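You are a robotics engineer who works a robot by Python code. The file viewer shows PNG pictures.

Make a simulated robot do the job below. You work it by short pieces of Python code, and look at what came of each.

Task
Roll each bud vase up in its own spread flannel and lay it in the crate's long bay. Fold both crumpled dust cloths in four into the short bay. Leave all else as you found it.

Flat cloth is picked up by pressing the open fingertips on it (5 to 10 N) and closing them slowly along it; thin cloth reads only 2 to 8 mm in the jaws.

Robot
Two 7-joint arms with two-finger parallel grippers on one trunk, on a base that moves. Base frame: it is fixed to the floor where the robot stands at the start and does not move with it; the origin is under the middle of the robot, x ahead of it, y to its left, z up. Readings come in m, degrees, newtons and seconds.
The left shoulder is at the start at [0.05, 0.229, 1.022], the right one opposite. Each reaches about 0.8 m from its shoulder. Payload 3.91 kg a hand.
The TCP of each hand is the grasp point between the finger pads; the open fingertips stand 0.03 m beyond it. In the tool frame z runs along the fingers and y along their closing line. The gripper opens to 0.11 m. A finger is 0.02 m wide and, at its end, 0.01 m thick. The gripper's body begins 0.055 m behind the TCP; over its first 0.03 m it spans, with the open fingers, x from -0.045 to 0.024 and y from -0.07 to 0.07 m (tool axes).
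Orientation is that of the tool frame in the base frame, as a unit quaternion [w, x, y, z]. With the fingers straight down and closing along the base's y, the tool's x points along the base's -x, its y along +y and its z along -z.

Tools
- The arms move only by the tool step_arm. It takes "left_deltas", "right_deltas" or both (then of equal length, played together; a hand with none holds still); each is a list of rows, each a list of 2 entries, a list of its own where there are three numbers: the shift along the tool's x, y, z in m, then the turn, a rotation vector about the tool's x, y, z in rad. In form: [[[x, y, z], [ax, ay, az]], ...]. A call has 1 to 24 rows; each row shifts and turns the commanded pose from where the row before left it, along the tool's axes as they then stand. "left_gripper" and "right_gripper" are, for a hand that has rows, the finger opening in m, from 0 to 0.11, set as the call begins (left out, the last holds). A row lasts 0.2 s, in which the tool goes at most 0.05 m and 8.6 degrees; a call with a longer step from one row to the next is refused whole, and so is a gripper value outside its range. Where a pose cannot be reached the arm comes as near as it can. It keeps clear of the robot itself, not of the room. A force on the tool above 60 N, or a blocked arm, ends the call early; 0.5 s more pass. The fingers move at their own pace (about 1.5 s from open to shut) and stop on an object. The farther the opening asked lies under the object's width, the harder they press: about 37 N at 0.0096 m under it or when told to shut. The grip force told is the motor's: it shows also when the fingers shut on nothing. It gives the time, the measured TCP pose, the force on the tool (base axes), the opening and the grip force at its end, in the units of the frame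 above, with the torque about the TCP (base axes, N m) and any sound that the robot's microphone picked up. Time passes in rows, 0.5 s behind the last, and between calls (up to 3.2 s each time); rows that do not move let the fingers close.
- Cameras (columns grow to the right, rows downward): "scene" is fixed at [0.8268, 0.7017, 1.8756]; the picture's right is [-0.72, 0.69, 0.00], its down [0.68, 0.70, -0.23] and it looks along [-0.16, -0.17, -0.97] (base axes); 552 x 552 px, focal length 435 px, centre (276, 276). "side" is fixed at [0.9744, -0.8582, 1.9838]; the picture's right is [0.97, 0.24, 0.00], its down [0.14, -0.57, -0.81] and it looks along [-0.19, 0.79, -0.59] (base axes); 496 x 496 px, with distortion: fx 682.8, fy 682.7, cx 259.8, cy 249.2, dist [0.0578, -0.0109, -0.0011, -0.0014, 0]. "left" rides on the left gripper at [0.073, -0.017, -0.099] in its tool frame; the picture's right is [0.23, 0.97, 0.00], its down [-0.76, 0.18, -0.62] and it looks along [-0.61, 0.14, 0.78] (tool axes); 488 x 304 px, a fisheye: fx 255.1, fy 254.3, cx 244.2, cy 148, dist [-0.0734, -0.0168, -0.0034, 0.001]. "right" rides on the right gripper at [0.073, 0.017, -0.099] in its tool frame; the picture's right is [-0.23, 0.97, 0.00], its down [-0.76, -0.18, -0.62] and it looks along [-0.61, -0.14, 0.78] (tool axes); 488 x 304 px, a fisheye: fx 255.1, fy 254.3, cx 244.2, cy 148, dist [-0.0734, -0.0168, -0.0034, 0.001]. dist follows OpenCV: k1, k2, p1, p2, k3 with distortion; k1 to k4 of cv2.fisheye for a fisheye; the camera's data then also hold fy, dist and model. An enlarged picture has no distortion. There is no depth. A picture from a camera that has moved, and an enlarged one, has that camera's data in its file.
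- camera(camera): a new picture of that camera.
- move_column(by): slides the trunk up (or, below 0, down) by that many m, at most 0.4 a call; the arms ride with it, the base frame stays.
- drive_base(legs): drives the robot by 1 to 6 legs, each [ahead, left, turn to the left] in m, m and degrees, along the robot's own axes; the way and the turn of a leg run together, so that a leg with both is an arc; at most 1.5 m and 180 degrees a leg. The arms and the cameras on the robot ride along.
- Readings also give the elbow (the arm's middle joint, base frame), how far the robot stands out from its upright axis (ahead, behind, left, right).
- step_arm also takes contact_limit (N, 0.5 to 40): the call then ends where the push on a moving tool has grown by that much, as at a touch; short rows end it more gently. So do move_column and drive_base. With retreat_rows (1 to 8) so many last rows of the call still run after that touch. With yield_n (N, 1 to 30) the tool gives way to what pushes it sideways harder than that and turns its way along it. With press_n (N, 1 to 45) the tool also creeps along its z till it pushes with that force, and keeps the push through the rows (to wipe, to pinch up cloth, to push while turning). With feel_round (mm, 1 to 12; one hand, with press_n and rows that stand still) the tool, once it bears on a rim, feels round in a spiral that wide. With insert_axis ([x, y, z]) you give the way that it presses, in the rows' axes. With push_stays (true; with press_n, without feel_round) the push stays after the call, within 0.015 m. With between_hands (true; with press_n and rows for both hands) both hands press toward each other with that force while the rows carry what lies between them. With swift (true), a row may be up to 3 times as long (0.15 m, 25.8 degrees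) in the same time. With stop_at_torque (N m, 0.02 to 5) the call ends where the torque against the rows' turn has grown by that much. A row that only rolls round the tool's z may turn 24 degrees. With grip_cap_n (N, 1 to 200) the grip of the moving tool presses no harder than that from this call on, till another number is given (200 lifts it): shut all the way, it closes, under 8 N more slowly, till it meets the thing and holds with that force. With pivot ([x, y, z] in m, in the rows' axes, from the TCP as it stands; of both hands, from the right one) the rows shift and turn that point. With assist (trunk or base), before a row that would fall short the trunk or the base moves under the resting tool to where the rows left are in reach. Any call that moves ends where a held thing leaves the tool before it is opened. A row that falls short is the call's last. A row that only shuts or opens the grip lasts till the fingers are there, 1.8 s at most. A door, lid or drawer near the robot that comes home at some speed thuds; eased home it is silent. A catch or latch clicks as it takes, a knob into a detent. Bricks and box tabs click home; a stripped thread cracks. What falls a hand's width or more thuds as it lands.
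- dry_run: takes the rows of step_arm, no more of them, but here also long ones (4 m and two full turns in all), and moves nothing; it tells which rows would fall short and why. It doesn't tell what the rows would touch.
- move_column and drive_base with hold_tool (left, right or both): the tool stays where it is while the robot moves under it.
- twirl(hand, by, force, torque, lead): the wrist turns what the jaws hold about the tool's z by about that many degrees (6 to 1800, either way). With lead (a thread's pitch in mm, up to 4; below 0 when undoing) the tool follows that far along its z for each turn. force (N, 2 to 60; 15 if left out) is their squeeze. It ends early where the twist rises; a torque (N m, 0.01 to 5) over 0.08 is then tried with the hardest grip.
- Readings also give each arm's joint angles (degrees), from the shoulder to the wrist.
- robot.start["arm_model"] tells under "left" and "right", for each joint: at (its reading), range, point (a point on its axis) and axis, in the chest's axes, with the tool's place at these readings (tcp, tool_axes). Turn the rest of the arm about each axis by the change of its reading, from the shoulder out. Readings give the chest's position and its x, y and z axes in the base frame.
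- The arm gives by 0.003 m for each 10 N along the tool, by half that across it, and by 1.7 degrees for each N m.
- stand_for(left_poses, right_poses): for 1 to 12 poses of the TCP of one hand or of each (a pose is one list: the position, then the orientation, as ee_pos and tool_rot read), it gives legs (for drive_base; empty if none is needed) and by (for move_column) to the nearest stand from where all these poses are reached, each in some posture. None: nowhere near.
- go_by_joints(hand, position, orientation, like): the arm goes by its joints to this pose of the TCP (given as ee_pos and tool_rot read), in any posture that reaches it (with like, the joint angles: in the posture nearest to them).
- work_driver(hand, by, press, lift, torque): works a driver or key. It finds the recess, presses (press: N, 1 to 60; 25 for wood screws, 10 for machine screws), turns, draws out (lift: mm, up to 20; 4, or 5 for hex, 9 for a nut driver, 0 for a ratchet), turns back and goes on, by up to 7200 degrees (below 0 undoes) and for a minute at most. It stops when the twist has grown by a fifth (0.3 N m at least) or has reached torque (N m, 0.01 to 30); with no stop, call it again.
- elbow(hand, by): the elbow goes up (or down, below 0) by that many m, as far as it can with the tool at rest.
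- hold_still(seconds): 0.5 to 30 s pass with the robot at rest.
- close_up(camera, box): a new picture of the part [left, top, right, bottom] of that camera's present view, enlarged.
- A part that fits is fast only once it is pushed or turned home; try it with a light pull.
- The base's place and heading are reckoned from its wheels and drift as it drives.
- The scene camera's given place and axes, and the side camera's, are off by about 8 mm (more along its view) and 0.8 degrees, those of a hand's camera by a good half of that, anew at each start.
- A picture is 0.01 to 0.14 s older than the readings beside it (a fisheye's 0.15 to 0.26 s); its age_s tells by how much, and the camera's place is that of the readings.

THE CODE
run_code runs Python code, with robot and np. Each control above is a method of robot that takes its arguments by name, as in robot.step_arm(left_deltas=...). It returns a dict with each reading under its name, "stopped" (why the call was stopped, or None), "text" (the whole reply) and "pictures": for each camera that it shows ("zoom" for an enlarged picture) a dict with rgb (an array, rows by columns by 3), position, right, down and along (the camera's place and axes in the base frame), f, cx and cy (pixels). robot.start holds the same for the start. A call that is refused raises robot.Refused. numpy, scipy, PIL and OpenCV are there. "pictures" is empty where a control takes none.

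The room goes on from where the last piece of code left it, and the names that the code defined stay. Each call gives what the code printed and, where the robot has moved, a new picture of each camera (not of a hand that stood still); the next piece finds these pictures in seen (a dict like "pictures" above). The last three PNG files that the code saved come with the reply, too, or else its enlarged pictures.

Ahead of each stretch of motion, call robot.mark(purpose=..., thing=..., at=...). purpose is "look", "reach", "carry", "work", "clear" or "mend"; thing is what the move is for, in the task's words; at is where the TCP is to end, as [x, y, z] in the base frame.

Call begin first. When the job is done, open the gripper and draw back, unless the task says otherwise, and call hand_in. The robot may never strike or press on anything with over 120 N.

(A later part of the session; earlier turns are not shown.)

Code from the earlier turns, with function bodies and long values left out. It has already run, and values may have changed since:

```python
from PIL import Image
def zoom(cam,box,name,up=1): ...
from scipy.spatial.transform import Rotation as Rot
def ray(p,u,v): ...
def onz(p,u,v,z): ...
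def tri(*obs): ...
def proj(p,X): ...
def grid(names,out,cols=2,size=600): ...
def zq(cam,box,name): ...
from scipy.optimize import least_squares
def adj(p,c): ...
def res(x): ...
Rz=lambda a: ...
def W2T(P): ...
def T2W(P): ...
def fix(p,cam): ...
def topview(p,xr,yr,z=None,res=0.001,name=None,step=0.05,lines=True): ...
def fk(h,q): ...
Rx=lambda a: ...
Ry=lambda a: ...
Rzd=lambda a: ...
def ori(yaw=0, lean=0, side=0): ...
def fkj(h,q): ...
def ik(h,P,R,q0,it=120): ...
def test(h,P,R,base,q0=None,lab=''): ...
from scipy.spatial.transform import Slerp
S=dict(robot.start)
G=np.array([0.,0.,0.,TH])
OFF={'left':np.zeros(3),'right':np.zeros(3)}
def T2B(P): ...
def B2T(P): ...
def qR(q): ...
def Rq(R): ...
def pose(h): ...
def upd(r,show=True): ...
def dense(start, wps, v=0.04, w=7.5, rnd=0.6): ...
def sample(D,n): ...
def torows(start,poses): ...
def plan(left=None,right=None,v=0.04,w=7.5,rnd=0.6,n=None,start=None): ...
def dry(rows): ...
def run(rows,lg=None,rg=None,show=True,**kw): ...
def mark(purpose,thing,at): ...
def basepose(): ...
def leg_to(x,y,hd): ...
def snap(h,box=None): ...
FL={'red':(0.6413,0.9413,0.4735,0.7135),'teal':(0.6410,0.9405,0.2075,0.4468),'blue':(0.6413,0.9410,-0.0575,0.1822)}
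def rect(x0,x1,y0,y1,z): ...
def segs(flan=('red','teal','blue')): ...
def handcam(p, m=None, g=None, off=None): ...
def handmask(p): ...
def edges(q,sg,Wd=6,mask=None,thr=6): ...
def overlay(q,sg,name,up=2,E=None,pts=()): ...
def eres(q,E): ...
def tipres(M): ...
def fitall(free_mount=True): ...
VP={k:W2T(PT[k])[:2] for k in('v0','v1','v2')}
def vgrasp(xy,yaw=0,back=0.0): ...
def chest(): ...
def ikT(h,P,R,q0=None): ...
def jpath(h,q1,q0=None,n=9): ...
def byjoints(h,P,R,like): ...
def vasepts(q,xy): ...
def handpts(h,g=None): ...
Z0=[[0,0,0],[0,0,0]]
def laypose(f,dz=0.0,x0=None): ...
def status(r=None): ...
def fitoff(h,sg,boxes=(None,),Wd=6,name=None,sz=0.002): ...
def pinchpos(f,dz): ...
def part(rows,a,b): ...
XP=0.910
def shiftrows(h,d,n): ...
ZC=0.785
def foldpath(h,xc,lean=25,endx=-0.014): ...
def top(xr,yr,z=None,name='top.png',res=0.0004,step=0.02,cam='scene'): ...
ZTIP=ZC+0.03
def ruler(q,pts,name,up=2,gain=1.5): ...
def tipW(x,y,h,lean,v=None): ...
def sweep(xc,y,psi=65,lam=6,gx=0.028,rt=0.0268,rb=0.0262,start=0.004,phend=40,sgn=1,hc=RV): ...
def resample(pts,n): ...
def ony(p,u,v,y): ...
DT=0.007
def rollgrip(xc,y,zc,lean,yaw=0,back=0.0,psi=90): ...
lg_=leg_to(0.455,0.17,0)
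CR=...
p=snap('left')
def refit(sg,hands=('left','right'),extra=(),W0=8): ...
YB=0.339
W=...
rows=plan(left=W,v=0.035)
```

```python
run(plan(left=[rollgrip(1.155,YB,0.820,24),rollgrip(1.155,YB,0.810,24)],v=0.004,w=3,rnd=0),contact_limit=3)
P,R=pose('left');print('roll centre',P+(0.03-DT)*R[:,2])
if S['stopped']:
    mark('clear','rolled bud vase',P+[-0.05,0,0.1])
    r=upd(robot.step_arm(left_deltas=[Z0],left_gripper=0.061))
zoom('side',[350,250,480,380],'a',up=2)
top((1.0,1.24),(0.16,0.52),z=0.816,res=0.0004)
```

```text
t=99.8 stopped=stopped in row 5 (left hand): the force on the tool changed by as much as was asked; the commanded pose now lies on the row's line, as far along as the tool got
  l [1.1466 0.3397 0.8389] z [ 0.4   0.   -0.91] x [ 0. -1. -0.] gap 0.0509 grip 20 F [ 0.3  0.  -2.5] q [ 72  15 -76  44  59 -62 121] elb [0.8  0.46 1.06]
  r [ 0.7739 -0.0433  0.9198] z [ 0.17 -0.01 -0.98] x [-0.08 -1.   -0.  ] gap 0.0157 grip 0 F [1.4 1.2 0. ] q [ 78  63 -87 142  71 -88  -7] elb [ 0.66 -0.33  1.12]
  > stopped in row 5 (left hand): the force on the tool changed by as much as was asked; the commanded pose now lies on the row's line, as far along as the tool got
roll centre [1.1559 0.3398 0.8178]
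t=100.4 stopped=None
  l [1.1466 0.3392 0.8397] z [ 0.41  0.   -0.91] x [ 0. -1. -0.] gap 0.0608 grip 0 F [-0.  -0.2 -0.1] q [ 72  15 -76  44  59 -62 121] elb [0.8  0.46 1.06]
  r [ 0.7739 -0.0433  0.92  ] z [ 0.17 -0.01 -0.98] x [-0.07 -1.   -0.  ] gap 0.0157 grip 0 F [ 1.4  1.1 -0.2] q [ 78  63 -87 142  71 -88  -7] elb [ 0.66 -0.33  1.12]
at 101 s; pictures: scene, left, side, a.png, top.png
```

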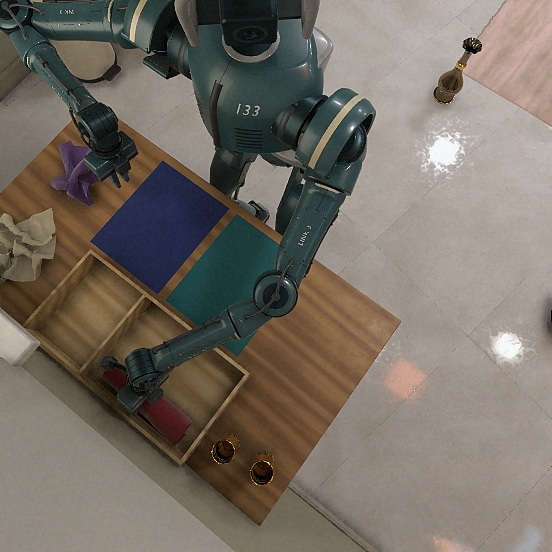

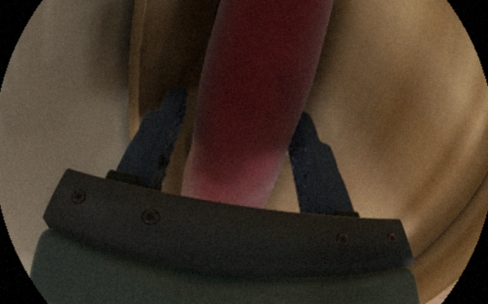

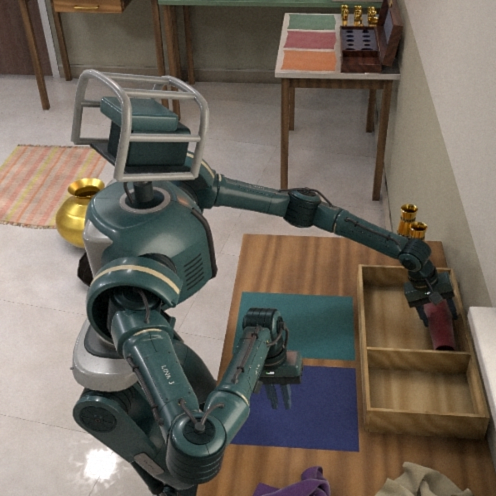

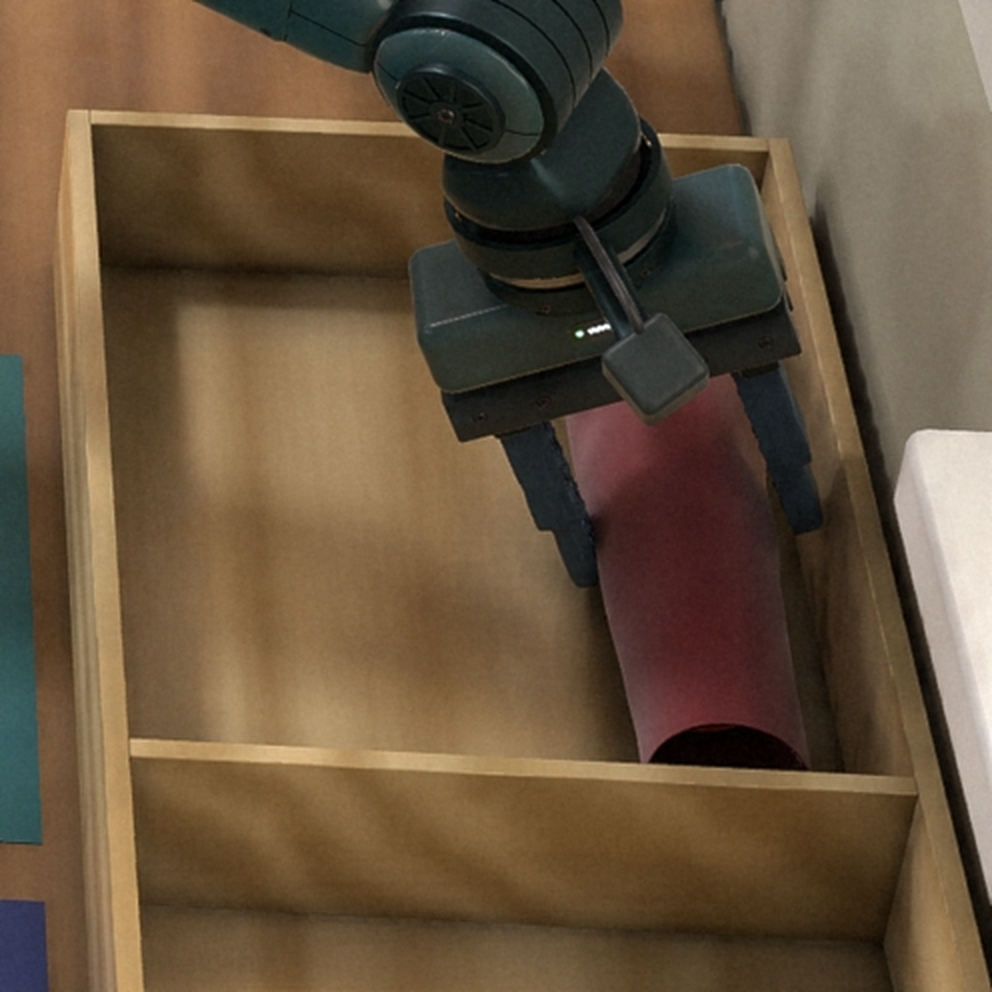

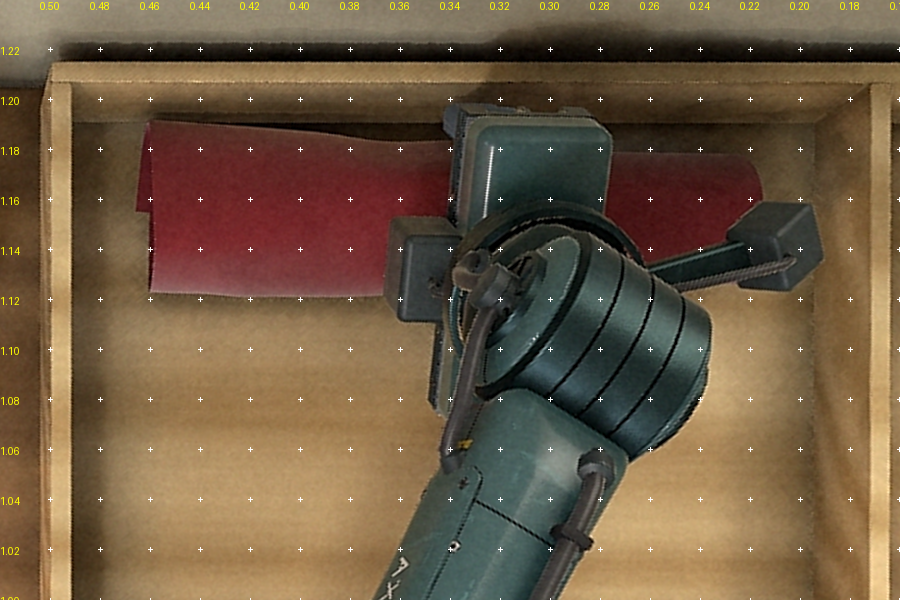

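```python
P,R=pose('left')
Pg,Rg=vgrasp(VP['v1'],5);Pp,_=vgrasp(VP['v1'],5,0.085)
Rm=Slerp([0,1],Rot.from_matrix([R,Rg]))
rows=plan(left=[(P-0.045*R[:,2],R,0.02),([1.08,0.38,0.93],Rm(0.2).as_matrix()),([0.985,0.58,0.945],Rm(0.85).as_matrix()),(Pp,Rg,0.03)],w=8);dry(rows)
mark('reach','bud vase',Pg)
run(part(rows,0,4),show=False);run(part(rows,4,None),lg=0.074)
p=snap('left',[110,0,330,220]);q=handcam(p)
overlay(q,[],'ov.png',pts=sum([vasepts(q,VP[k]) for k in('v1','v2')],[]))
top((0.94,1.24),(0.16,0.74),z=0.816,res=0.0005)
```

```text
rows 17
every row is in reach
t=104.7 stopped=None
  l [1.0091 0.6399 0.9022] z [ 0.86  0.08 -0.5 ] x [-0.5  -0.04 -0.87] gap 0.0739 grip 0 F [-1.9 -2.2  1.6] q [ 66  79 -90  96  17 -22  76] elb [0.58 0.7  1.12]
  r [ 0.7739 -0.0433  0.9199] z [ 0.17 -0.01 -0.98] x [-0.07 -1.   -0.  ] gap 0.0157 grip 0 F [1.3 1.1 0. ] q [ 78  63 -87 142  71 -88  -7] elb [ 0.66 -0.33  1.12]
at 105 s; pictures: scene, left, side, ov.png, top.png
```

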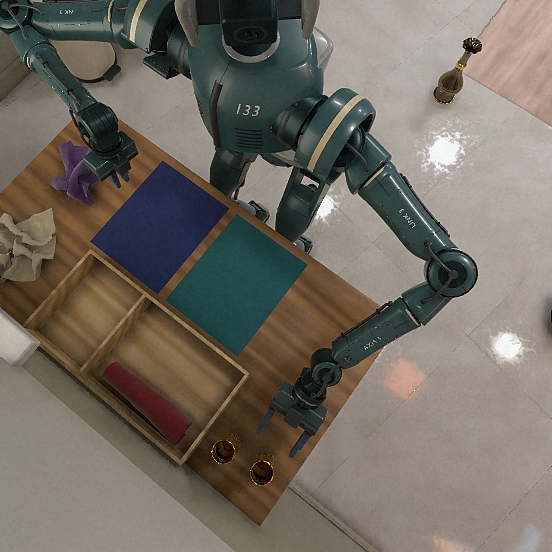

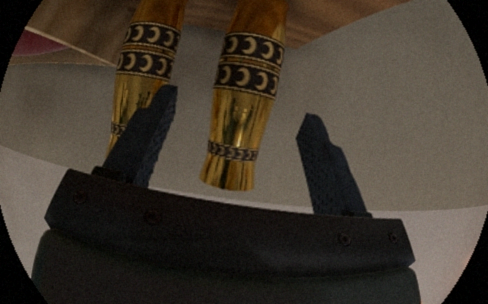

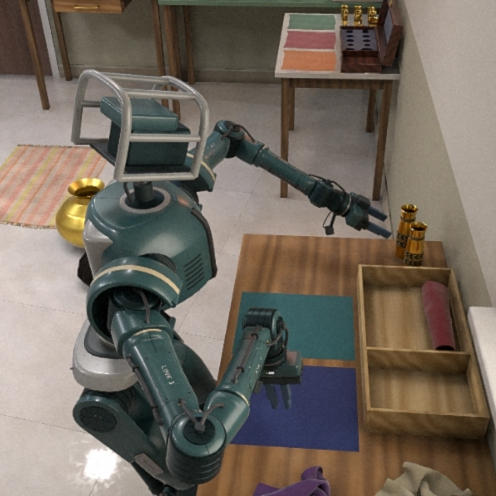

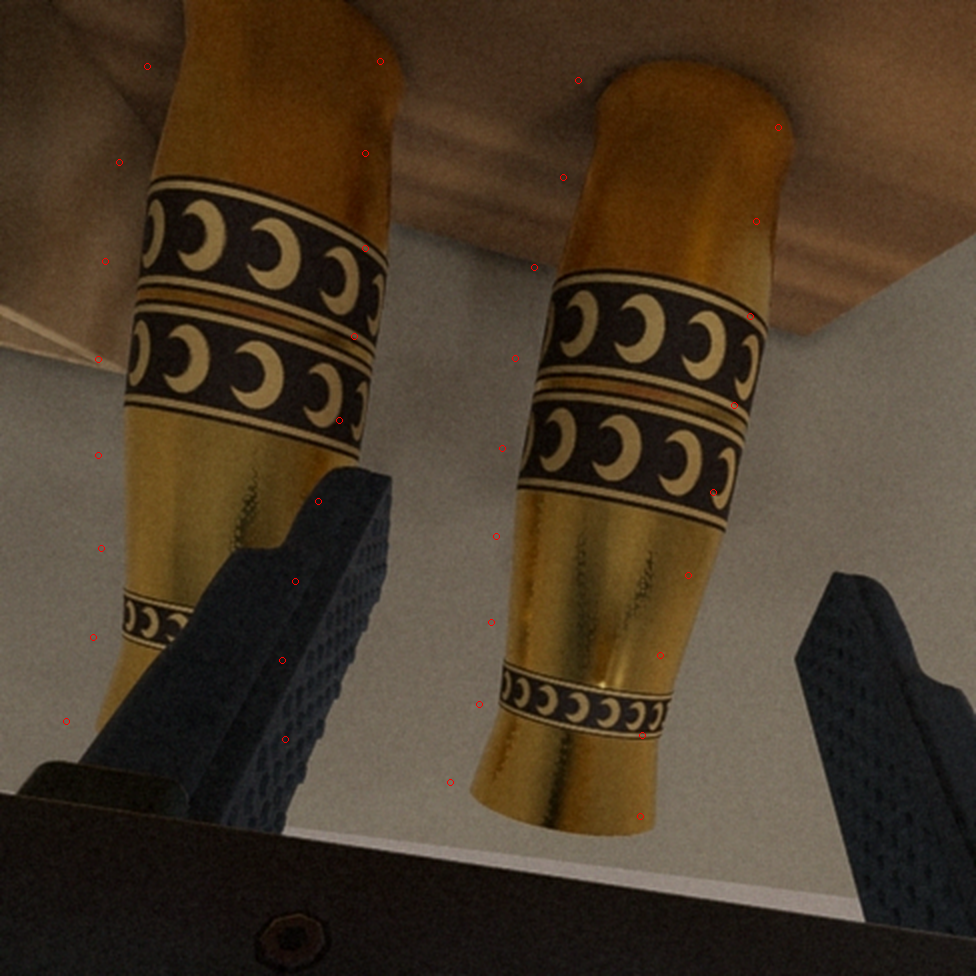

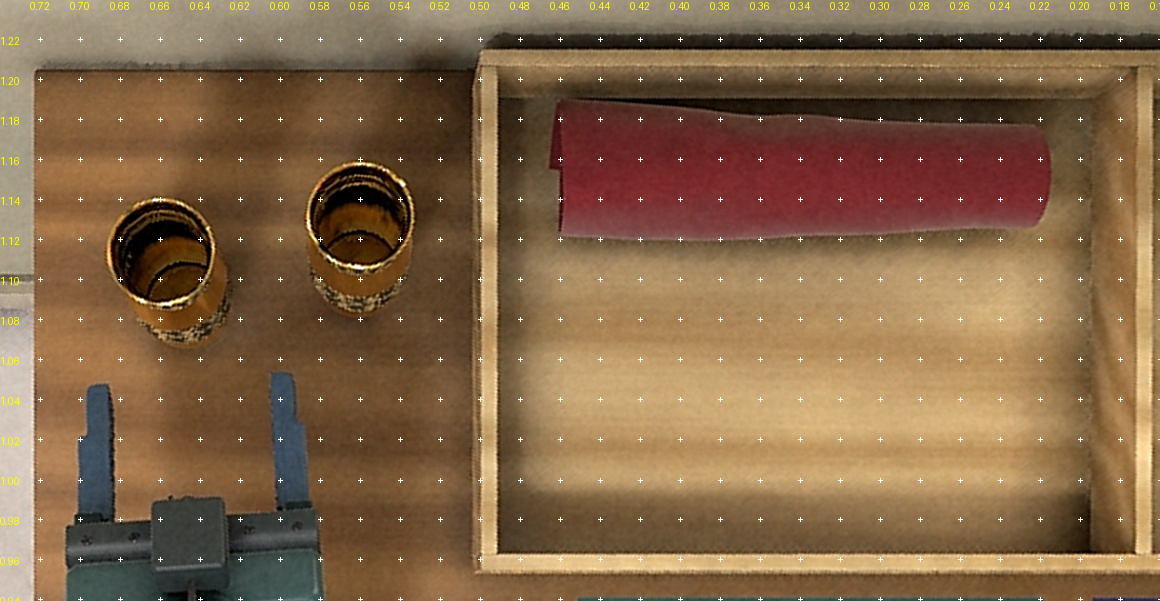

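```python
OFFL_crate=OFF['left'].copy()
OFF['left']=OFF['left']+[0,-0.0035,0]
run(plan(left=[(Pg,Rg)],v=0.022))
zoom('scene',[200,385,320,505],'vs')
```

```text
t=106.4 stopped=None
  l [1.082  0.6475 0.8602] z [ 0.86  0.07 -0.5 ] x [-0.49 -0.05 -0.87] gap 0.0739 grip 0 F [-1.7 -2.3  1.7] q [ 67  64 -93  73  18 -14  77] elb [0.65 0.67 1.09]
  r [ 0.7738 -0.0432  0.92  ] z [ 0.17 -0.01 -0.98] x [-0.07 -1.   -0.  ] gap 0.0157 grip 0 F [ 1.7  1.  -0.3] q [ 78  63 -87 142  71 -88  -7] elb [ 0.66 -0.33  1.12]
at 106 s; pictures: scene, left, side, vs.png
```

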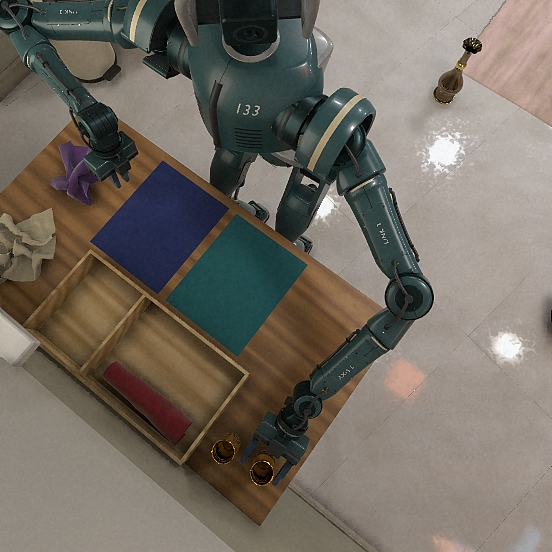

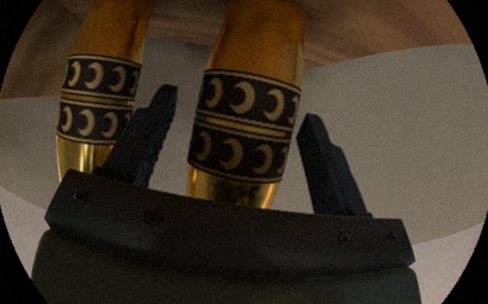

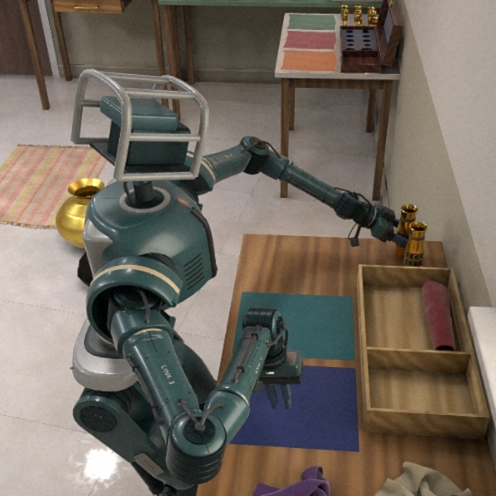

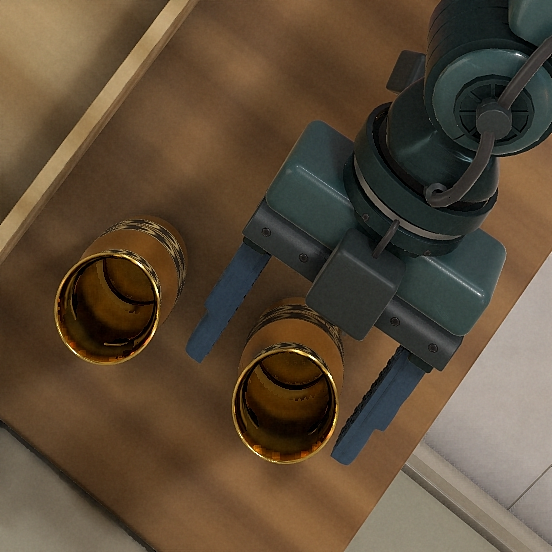

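```python
r=upd(robot.step_arm(left_deltas=[Z0],left_gripper=0.0,grip_cap_n=22))
X0V=0.768
P0,R0_=pose('left');Pl,Rl=laypose('teal',0.05);Pl=Pl+[0.06,-0.04,0]
Rm=Slerp([0,1],Rot.from_matrix([R0_,Rl]))
rows=plan(left=[(P0+[-0.02,0,0.025],R0_,0.025),(P0+[-0.13,0,0.075],Rm(0.15).as_matrix()),([0.87,0.48,0.935],Rm(0.6).as_matrix()),(Pl,Rl)],w=8)
dry(rows)
if 0.044<S['left_finger_gap']<0.053:
    mark('carry','bud vase',laypose('teal')[0])
    run(rows)
    r=upd(robot.drive_base(legs=[leg_to(0.395,0.205,0)]));print(basepose())
    OFF['left']=np.array([-0.003,-0.001,-0.001])
    refit(segs(('teal','blue')));status()
```

```text
t=107.8 stopped=None
  l [1.0821 0.6477 0.8601] z [ 0.86  0.07 -0.5 ] x [-0.49 -0.05 -0.87] gap 0.0483 grip 21 F [-1.5 -2.   1.9] q [ 67  64 -93  73  18 -14  77] elb [0.65 0.67 1.09]
  r [ 0.7739 -0.0433  0.9199] z [ 0.17 -0.01 -0.98] x [-0.07 -1.   -0.  ] gap 0.0157 grip 0 F [ 1.7  0.8 -0.2] q [ 78  63 -87 142  71 -88  -7] elb [ 0.66 -0.33  1.12]
rows 19
every row is in reach
t=112.3 stopped=None
  l [0.8282 0.2836 0.8685] z [-0.   -0.5  -0.87] x [ 0.   -0.87  0.5 ] gap 0.0477 grip 19 F [ 0.8  0.9 -2.8] q [ 77  56 -97 120  90 -51 149] elb [0.69 0.64 1.1 ]
  r [ 0.7738 -0.0433  0.9197] z [ 0.17 -0.01 -0.98] x [-0.08 -1.   -0.  ] gap 0.0157 grip 0 F [ 1.4  1.1 -0.3] q [ 78  63 -87 142  71 -88  -7] elb [ 0.66 -0.33  1.12]
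t=113.5 stopped=None
  l [0.7667 0.3238 0.8685] z [-0.01 -0.5  -0.86] x [ 0.   -0.86  0.5 ] gap 0.0477 grip 19 F [ 0.5  0.4 -2.5] q [ 77  56 -97 120  90 -51 149] elb [0.63 0.68 1.1 ]
  r [ 0.7127 -0.0032  0.9201] z [ 0.17 -0.01 -0.98] x [-0.07 -1.   -0.  ] gap 0.0157 grip 0 F [ 1.4  1.1 -0.2] q [ 78  63 -87 142  71 -88  -7] elb [ 0.6  -0.29  1.12]
(np.float64(0.3924695819417108), np.float64(0.20697594844281636), np.float64(-0.06817828726430442))
edges [34, 47] dG [0.0026 0.0003 0.    ] hand [-0.0005 -0.0002  0.0008  0.0005  0.0002  0.0002]
t=113.5 stopped=None
  l [0.7625 0.3288 0.8685] z [-0.01 -0.5  -0.86] x [ 0.   -0.86  0.5 ] gap 0.0477 grip 19 F [ 0.5  0.4 -2.5] q [ 77  56 -97 120  90 -51 149] elb [0.63 0.68 1.1 ]
  r [ 0.7101 -0.0031  0.9201] z [ 0.17 -0.01 -0.98] x [-0.08 -1.   -0.  ] gap 0.0157 grip 0 F [ 1.4  1.1 -0.2] q [ 78  63 -87 142  71 -88  -7] elb [ 0.6  -0.29  1.12]
at 114 s; pictures: scene, right, left, side, ov.png
```

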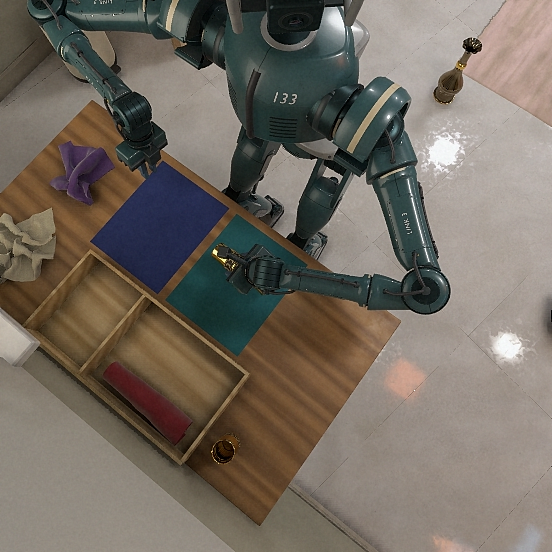

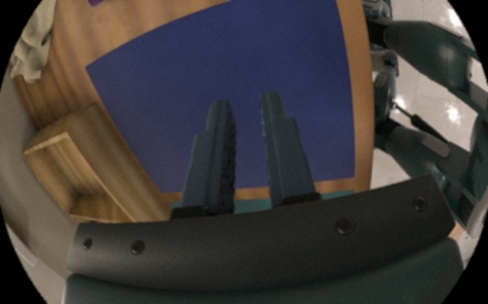

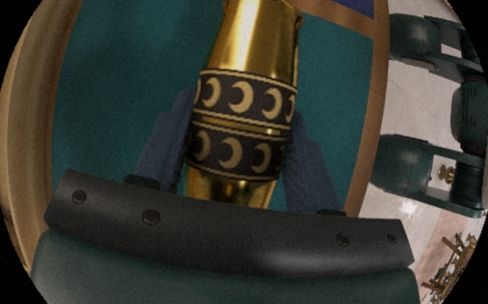

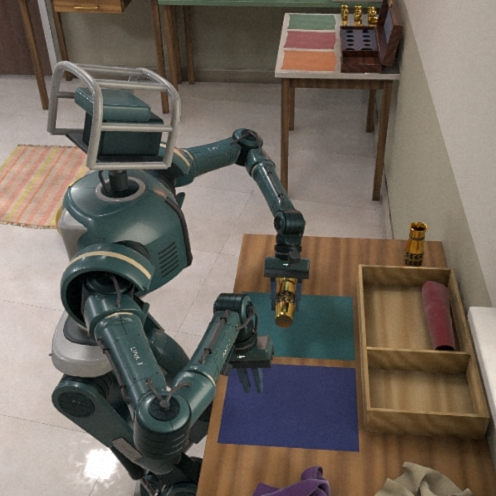

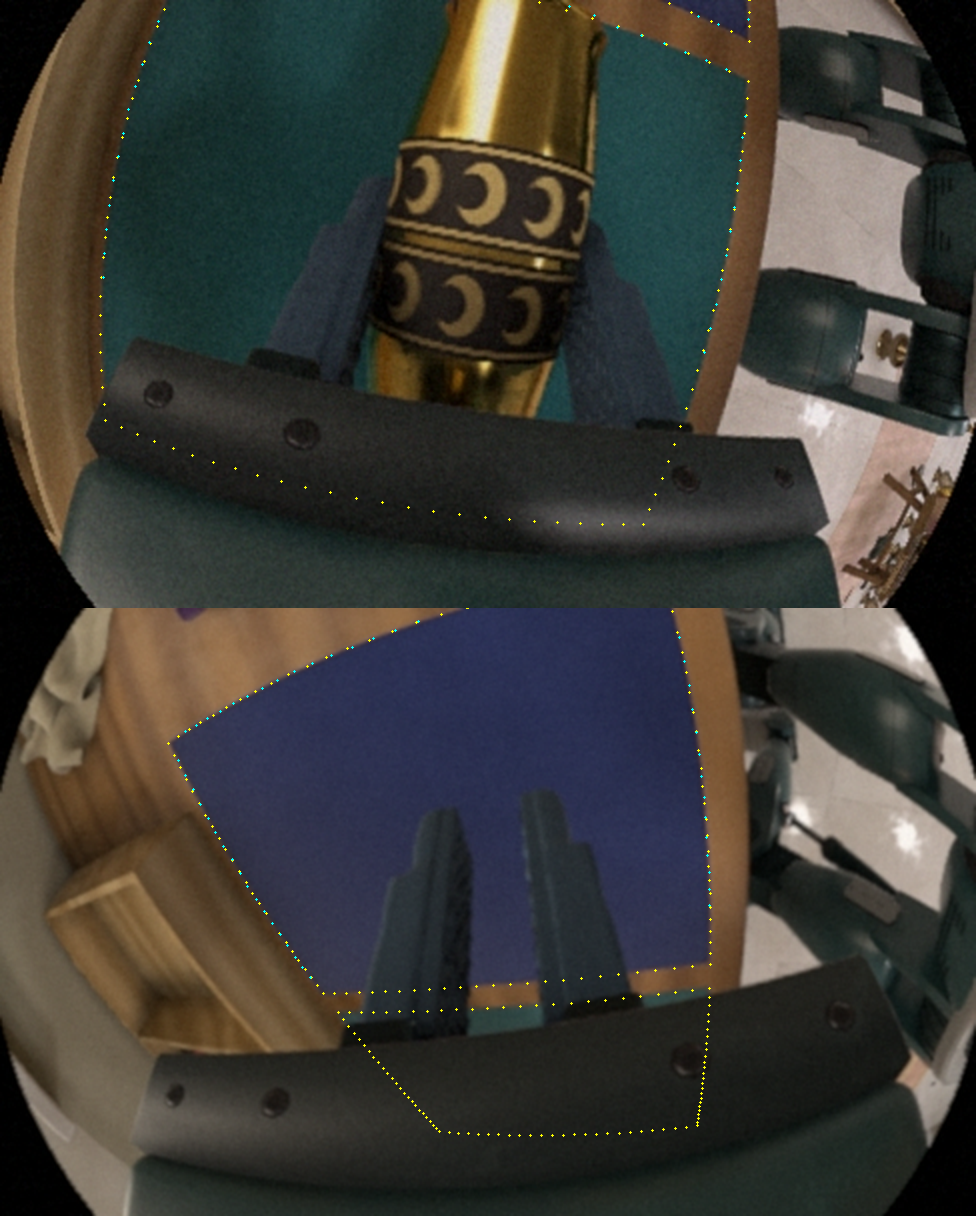

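```python
def pinchpos(f,dz,half=0.095):
    yc=(FL[f][2]+FL[f][3])/2;return np.array([XP,yc+half,ZTIP+dz]),np.array([XP,yc-half,ZTIP+dz])
Pl,Rl=laypose('teal',0.008)
rows=plan(left=[(Pl,Rl)],v=0.02);run(rows,show=False)
run(plan(left=[(laypose('teal',-0.006)[0],Rl)],v=0.004,rnd=0),contact_limit=3)
if S['stopped']:
    mark('clear','bud vase',pinchpos('teal',0)[0])
    r=upd(robot.step_arm(left_deltas=[Z0],left_gripper=0.064))
PL,PR=pinchpos('teal',0.008)
P0,R0_=pose('left')
rows=plan(left=[(P0+[0,0.015,0.06],ori(90,0,24),0.025),(PL+[-0.025,0,0.06],ori(90,0,3)),(PL+[-0.004,0,0.03],ori(90)),(PL,ori(90),0.018)],right=[(PR+[-0.03,-0.04,0.075],ori(90,2)),(PR+[-0.004,0,0.035],ori(90)),(PR,ori(90),0.018)],v=0.038)
dry(rows)
```

```text
t=116.4 stopped=stopped in row 4 (left hand): the force on the tool changed by as much as was asked; the commanded pose now lies on the row's line, as far along as the tool got
  l [0.7683 0.3235 0.8164] z [ 0.01 -0.5  -0.86] x [-0.   -0.86  0.5 ] gap 0.0477 grip 20 F [ 0.   0.1 -1.9] q [ 71  53 -99 114  85 -46 147] elb [0.63 0.67 1.08]
  r [ 0.7098 -0.0032  0.9199] z [ 0.17 -0.01 -0.98] x [-0.08 -1.   -0.  ] gap 0.0157 grip 0 F [1.2 1.  0. ] q [ 78  63 -87 142  71 -88  -7] elb [ 0.6  -0.29  1.12]
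  > stopped in row 4 (left hand): the force on the tool changed by as much as was asked; the commanded pose now lies on the row's line, as far along as the tool got
t=117.0 stopped=None
  l [0.7685 0.3233 0.8166] z [ 0.   -0.5  -0.87] x [-0.   -0.87  0.5 ] gap 0.0637 grip 0 F [0. 0. 0.] q [ 71  53 -99 114  85 -46 147] elb [0.63 0.67 1.08]
  r [ 0.7099 -0.0031  0.92  ] z [ 0.17 -0.01 -0.98] x [-0.08 -1.   -0.  ] gap 0.0157 grip 0 F [ 1.5  1.  -0.3] q [ 78  63 -87 142  71 -88  -7] elb [ 0.6  -0.29  1.12]
rows 13
every row is in reach
at 117 s; pictures: scene, left, side
```

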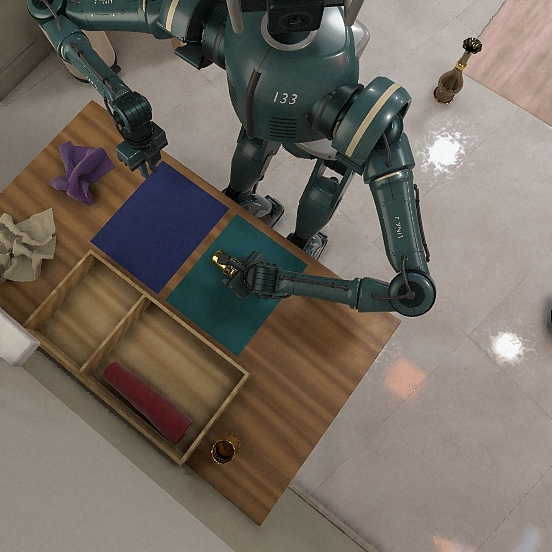

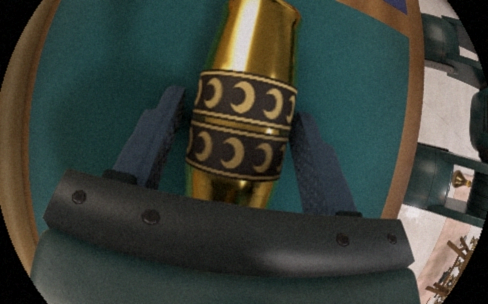

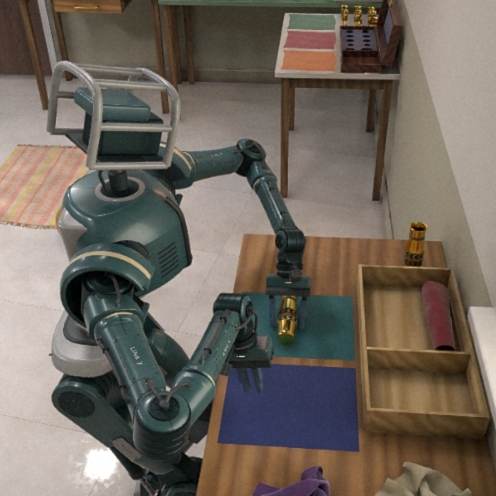

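```python
mark('reach','teal flannel',PL)
run(part(rows,0,4),rg=0.036,show=False)
run(part(rows,4,None),lg=0.036)
def edgegap(h,name):
    p=snap(h,[150,0,330,180]);q=handcam(p);P,R=pose(h)
    pts=[[P[0]+dx,P[1]+dy,ZC] for dx in(0.018,0.028) for dy in(-.01,.01)]
    overlay(dict(q,rgb=np.clip(q['rgb']*1.4,0,255).astype(np.uint8)),segs(('teal','blue')),name,pts=pts)
edgegap('left','b.png');edgegap('right','c.png')
top((0.62,0.98),(0.16,0.50),z=0.81)
```

```text
t=120.5 stopped=None
  l [0.9098 0.4231 0.8216] z [-0. -0. -1.] x [ 0. -1.  0.] gap 0.0358 grip 0 F [ 0.4 -0.4 -0.1] q [  81   38 -101   81   86  -73  135] elb [0.7  0.61 1.1 ]
  r [0.9091 0.2324 0.8227] z [ 0. -0. -1.] x [-0. -1.  0.] gap 0.0358 grip 0 F [ 1.6  0.9 -0.3] q [ 74   1 -89  60  75 -83 -30] elb [ 0.74 -0.01  1.06]
at 120 s; pictures: scene, right, left, side, b.png, c.png, top.png
```

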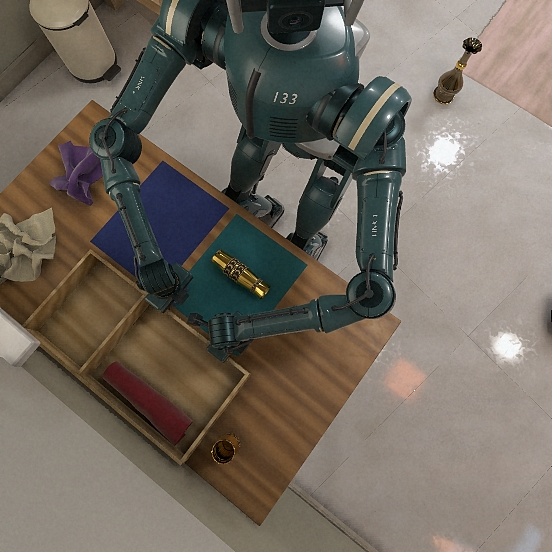

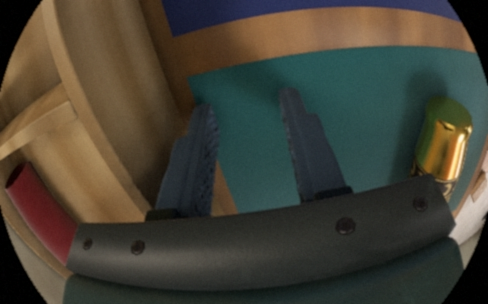

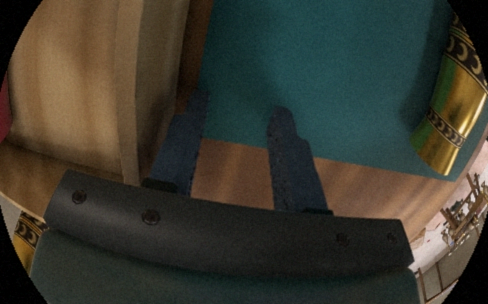

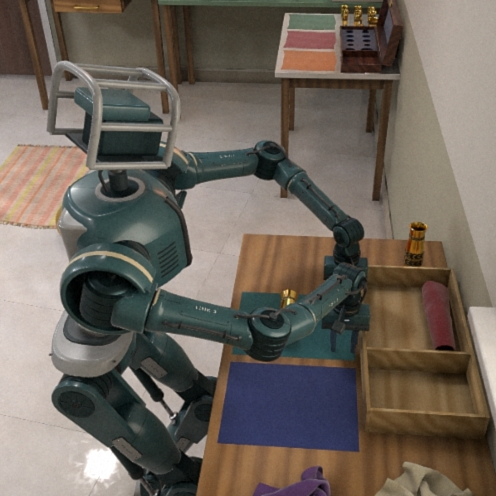

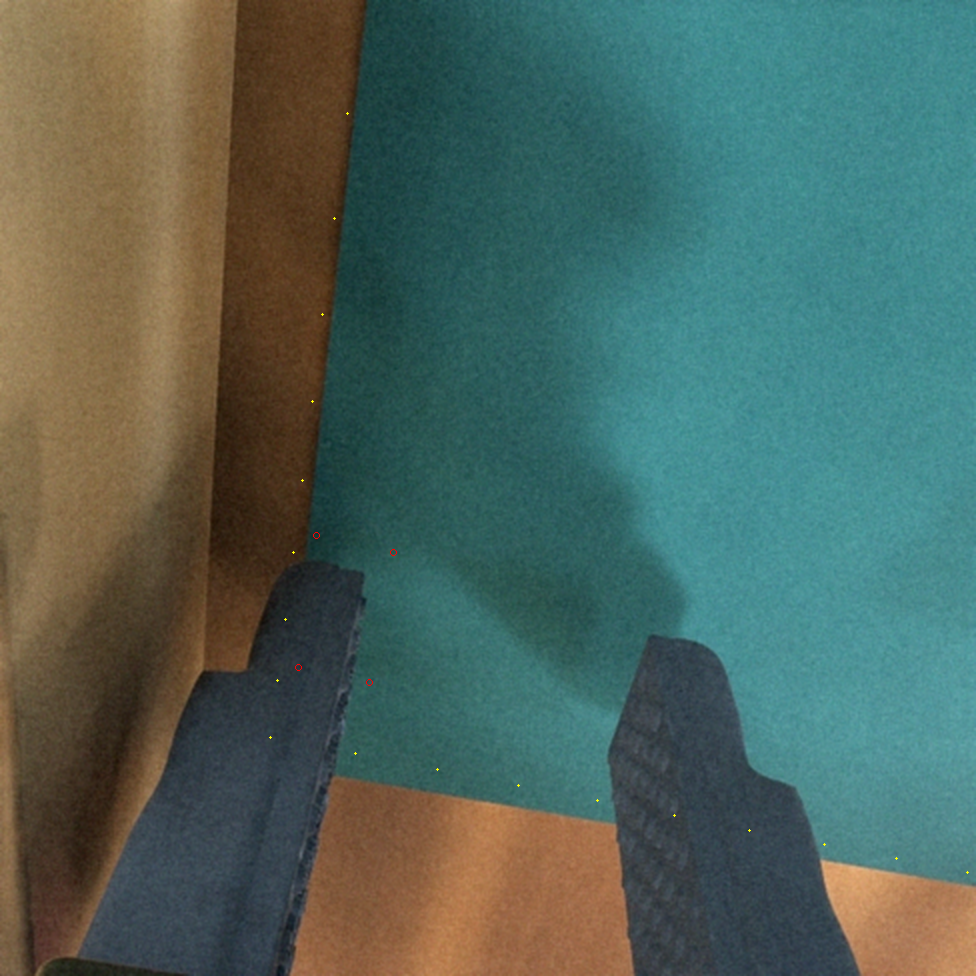

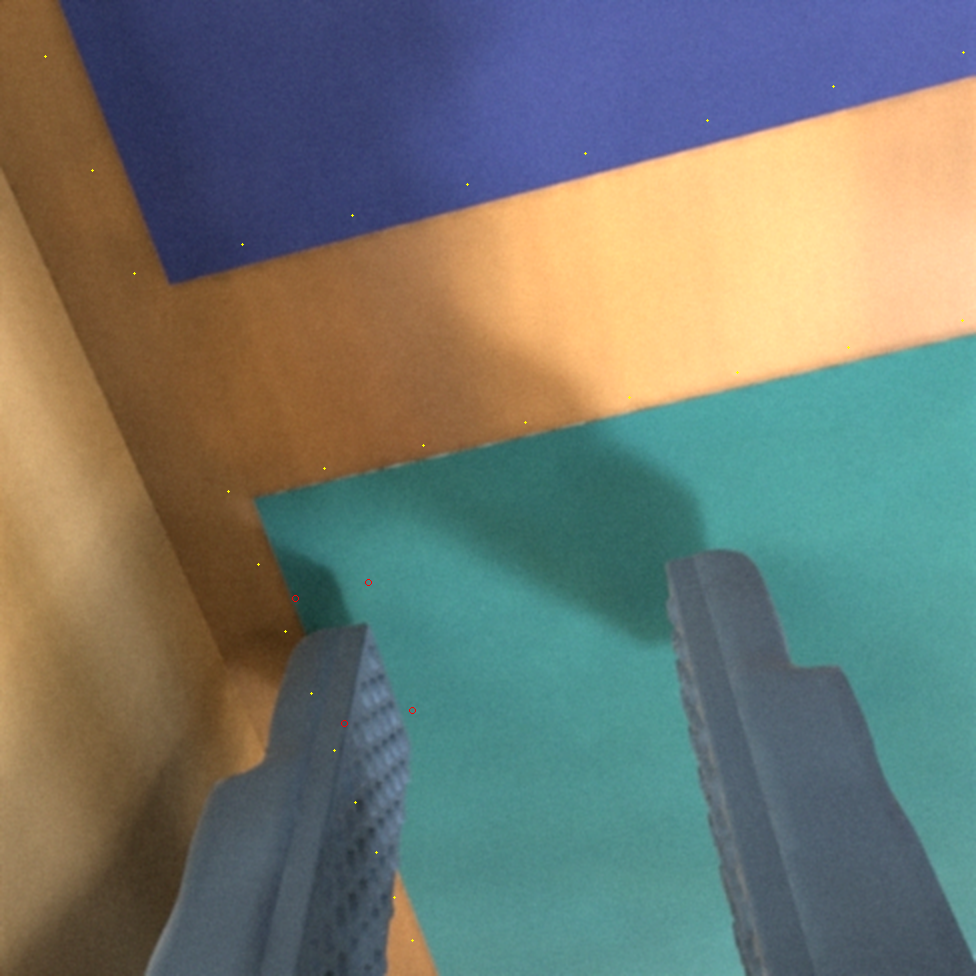

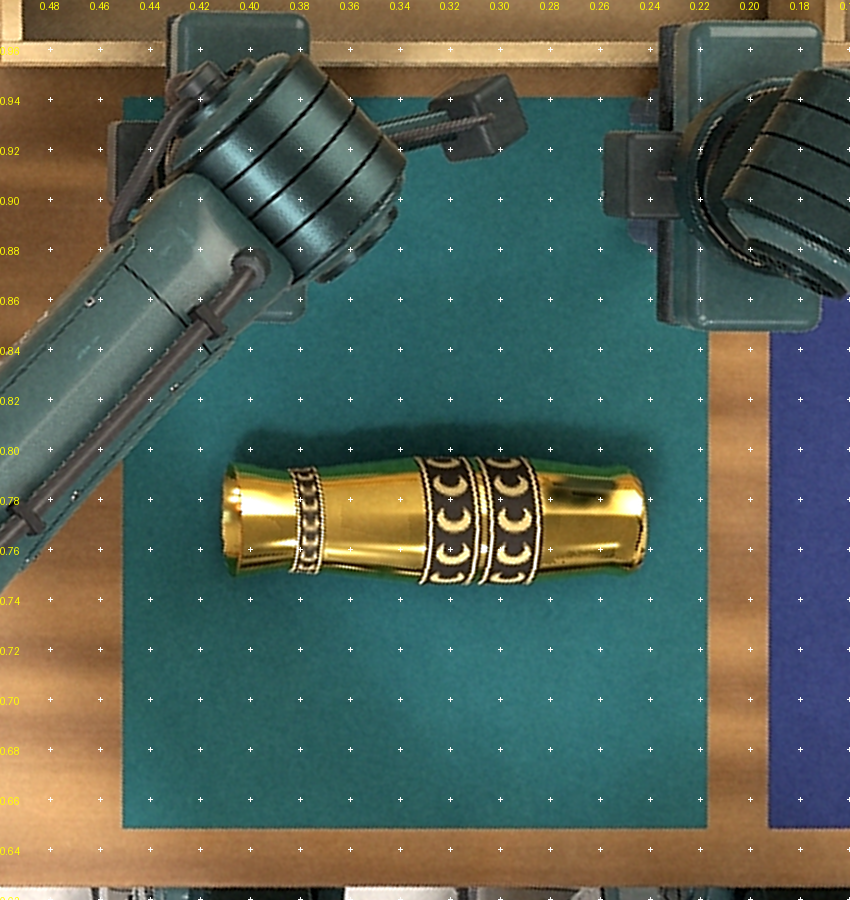

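```python
OFF['left']=OFF['left']+[0.002,-0.003,0];OFF['right']=OFF['right']+[0.003,-0.001,0]
XP=0.912
def pinch(f):
    PL,PR=pinchpos(f,0.002)
    rows=plan(left=[(PL,ori(90))],right=[(PR,ori(90))],n=2,rnd=0)
    mark('work',f+' flannel',PL)
    run({h:x+[Z0]*3 for h,x in rows.items()},press_n=7)
    rows={h:shiftrows(h,[-0.015,0,0],4)+[Z0]*2 for h in('left','right')}
    run(rows,lg=0.0,rg=0.0,press_n=7,grip_cap_n=25)
pinch('teal')
zoom('right',[150,0,330,180],'c');zoom('left',[150,0,330,180],'b')
top((0.62,0.98),(0.16,0.50),z=0.81)
```

```text
t=121.7 stopped=None
  l [0.9118 0.4217 0.8153] z [-0.  0. -1.] x [-0. -1. -0.] gap 0.0358 grip 0 F [-1.1  0.3  8.5] q [  80   38 -101   80   85  -72  134] elb [0.7  0.61 1.1 ]
  r [0.9123 0.2313 0.8149] z [ 0.  0. -1.] x [ 0. -1. -0.] gap 0.0358 grip 0 F [ 1.3 -0.6  7.2] q [ 73   1 -89  59  75 -82 -32] elb [ 0.74 -0.01  1.05]
t=123.8 stopped=None
  l [0.8981 0.4218 0.8152] z [ 0. -0. -1.] x [-0. -1.  0.] gap 0.0022 grip 23 F [ 0.3 -0.8  7. ] q [  80   40 -101   85   84  -72  137] elb [0.69 0.62 1.1 ]
  r [0.8987 0.2321 0.8151] z [ 0.    0.01 -1.  ] x [ 0.   -1.   -0.01] gap 0.0022 grip 23 F [2.5 0.3 8.3] q [ 72   3 -89  64  74 -82 -28] elb [ 0.74 -0.02  1.05]
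at 124 s; pictures: scene, right, left, side, c.png, b.png, top.png
```

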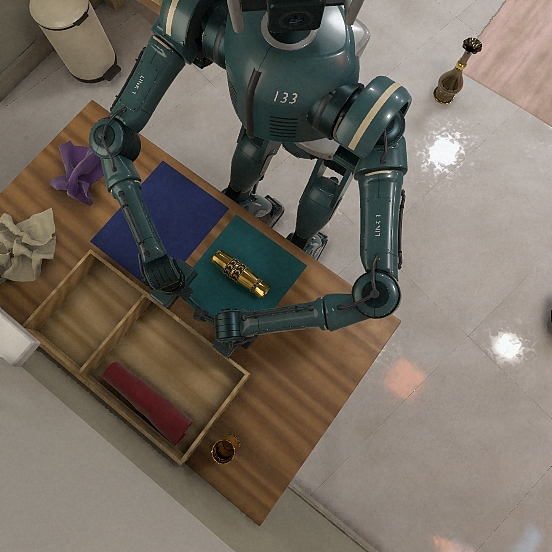

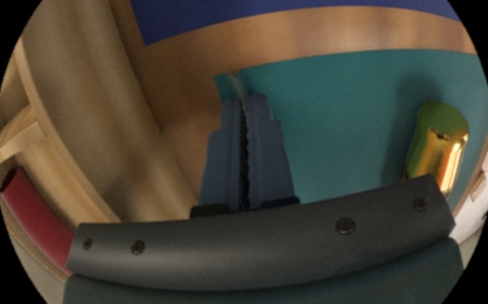

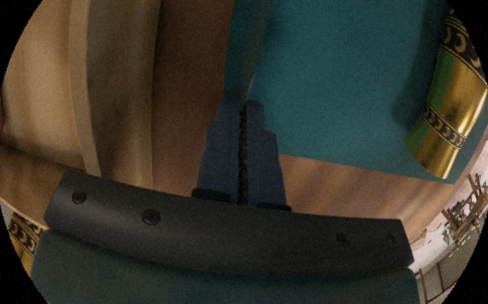

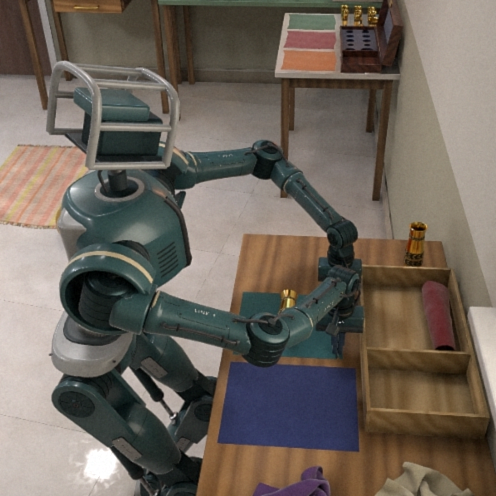

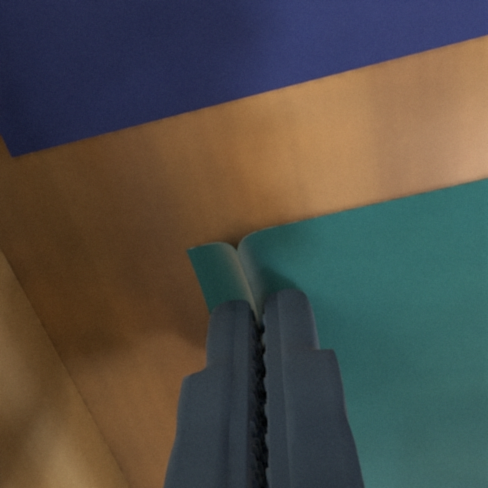

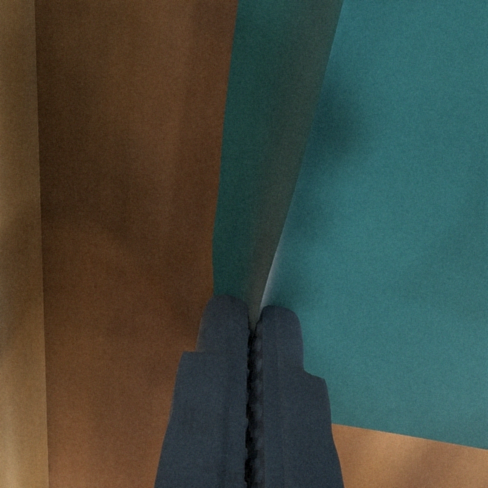

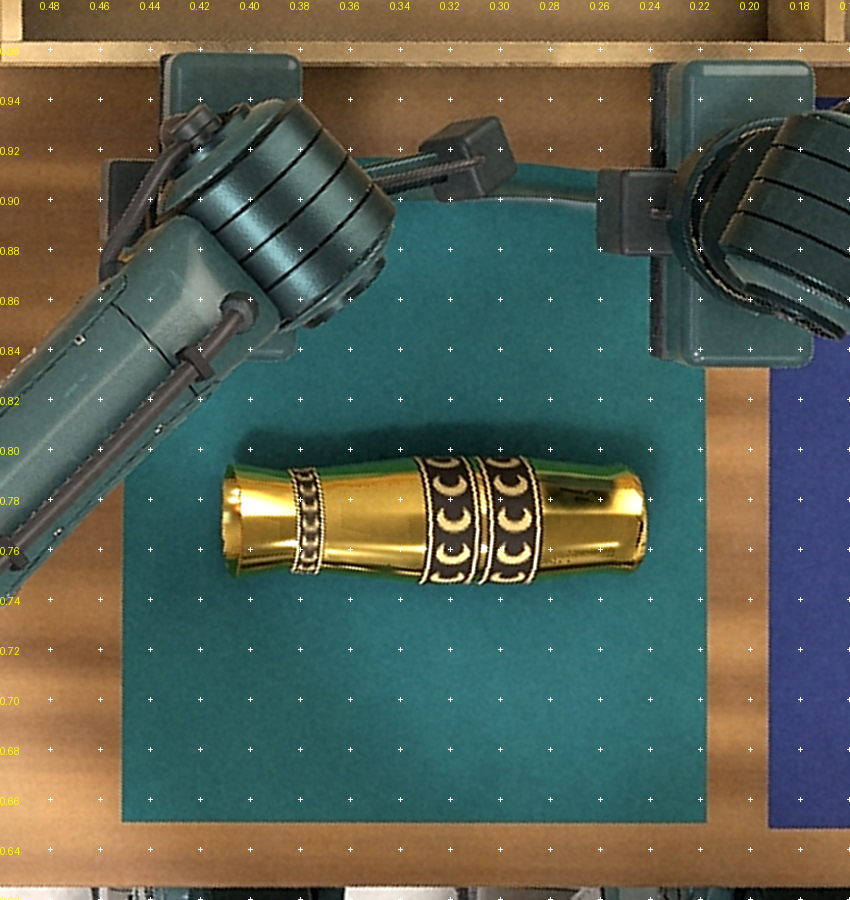

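```python
def foldpath(h,xc,lean=18):
    P,R=pose(h);y=P[1];L=P[0]-xc-0.003;r=0.0255;W=[]
    for ph in(12,35,60,85,110,135,160,185):
        a=np.radians(ph);l=L-r*a
        W.append(tipW(xc+r*np.sin(a)+l*np.cos(a),y,0.0245-r*np.cos(a)+l*np.sin(a)+(0.003 if ph>150 else 0),lean*min(1,ph/160)))
    W.append(tipW(xc-0.041,y,0.027,lean,0.012));return W
rows=plan(left=foldpath('left',0.772),right=foldpath('right',0.772),v=0.022,rnd=0.5);dry(rows)
mark('work','teal flannel',foldpath('left',0.772)[-1][0])
run(rows)
zoom('right',[120,0,360,240],'c',up=1.5);zoom('left',[120,0,360,240],'b',up=1.5)
top((0.60,0.92),(0.16,0.50),z=0.81)
```

```text
rows 16
every row is in reach
t=127.3 stopped=None
  l [0.7207 0.4219 0.8381] z [ 0.3   0.01 -0.95] x [ 0.   -1.   -0.01] gap 0.0022 grip 22 F [ 0.1 -0.6  0.5] q [  71   64 -102  138   45  -75  172] elb [0.59 0.71 1.09]
  r [0.7211 0.2319 0.8376] z [ 0.3  -0.   -0.95] x [ 0. -1.  0.] gap 0.0022 grip 23 F [ 1.3  1.2 -0.3] q [  73    9 -100  115   52  -92   18] elb [ 0.74 -0.05  1.05]
at 127 s; pictures: scene, right, left, side, c.png, b.png, top.png
```

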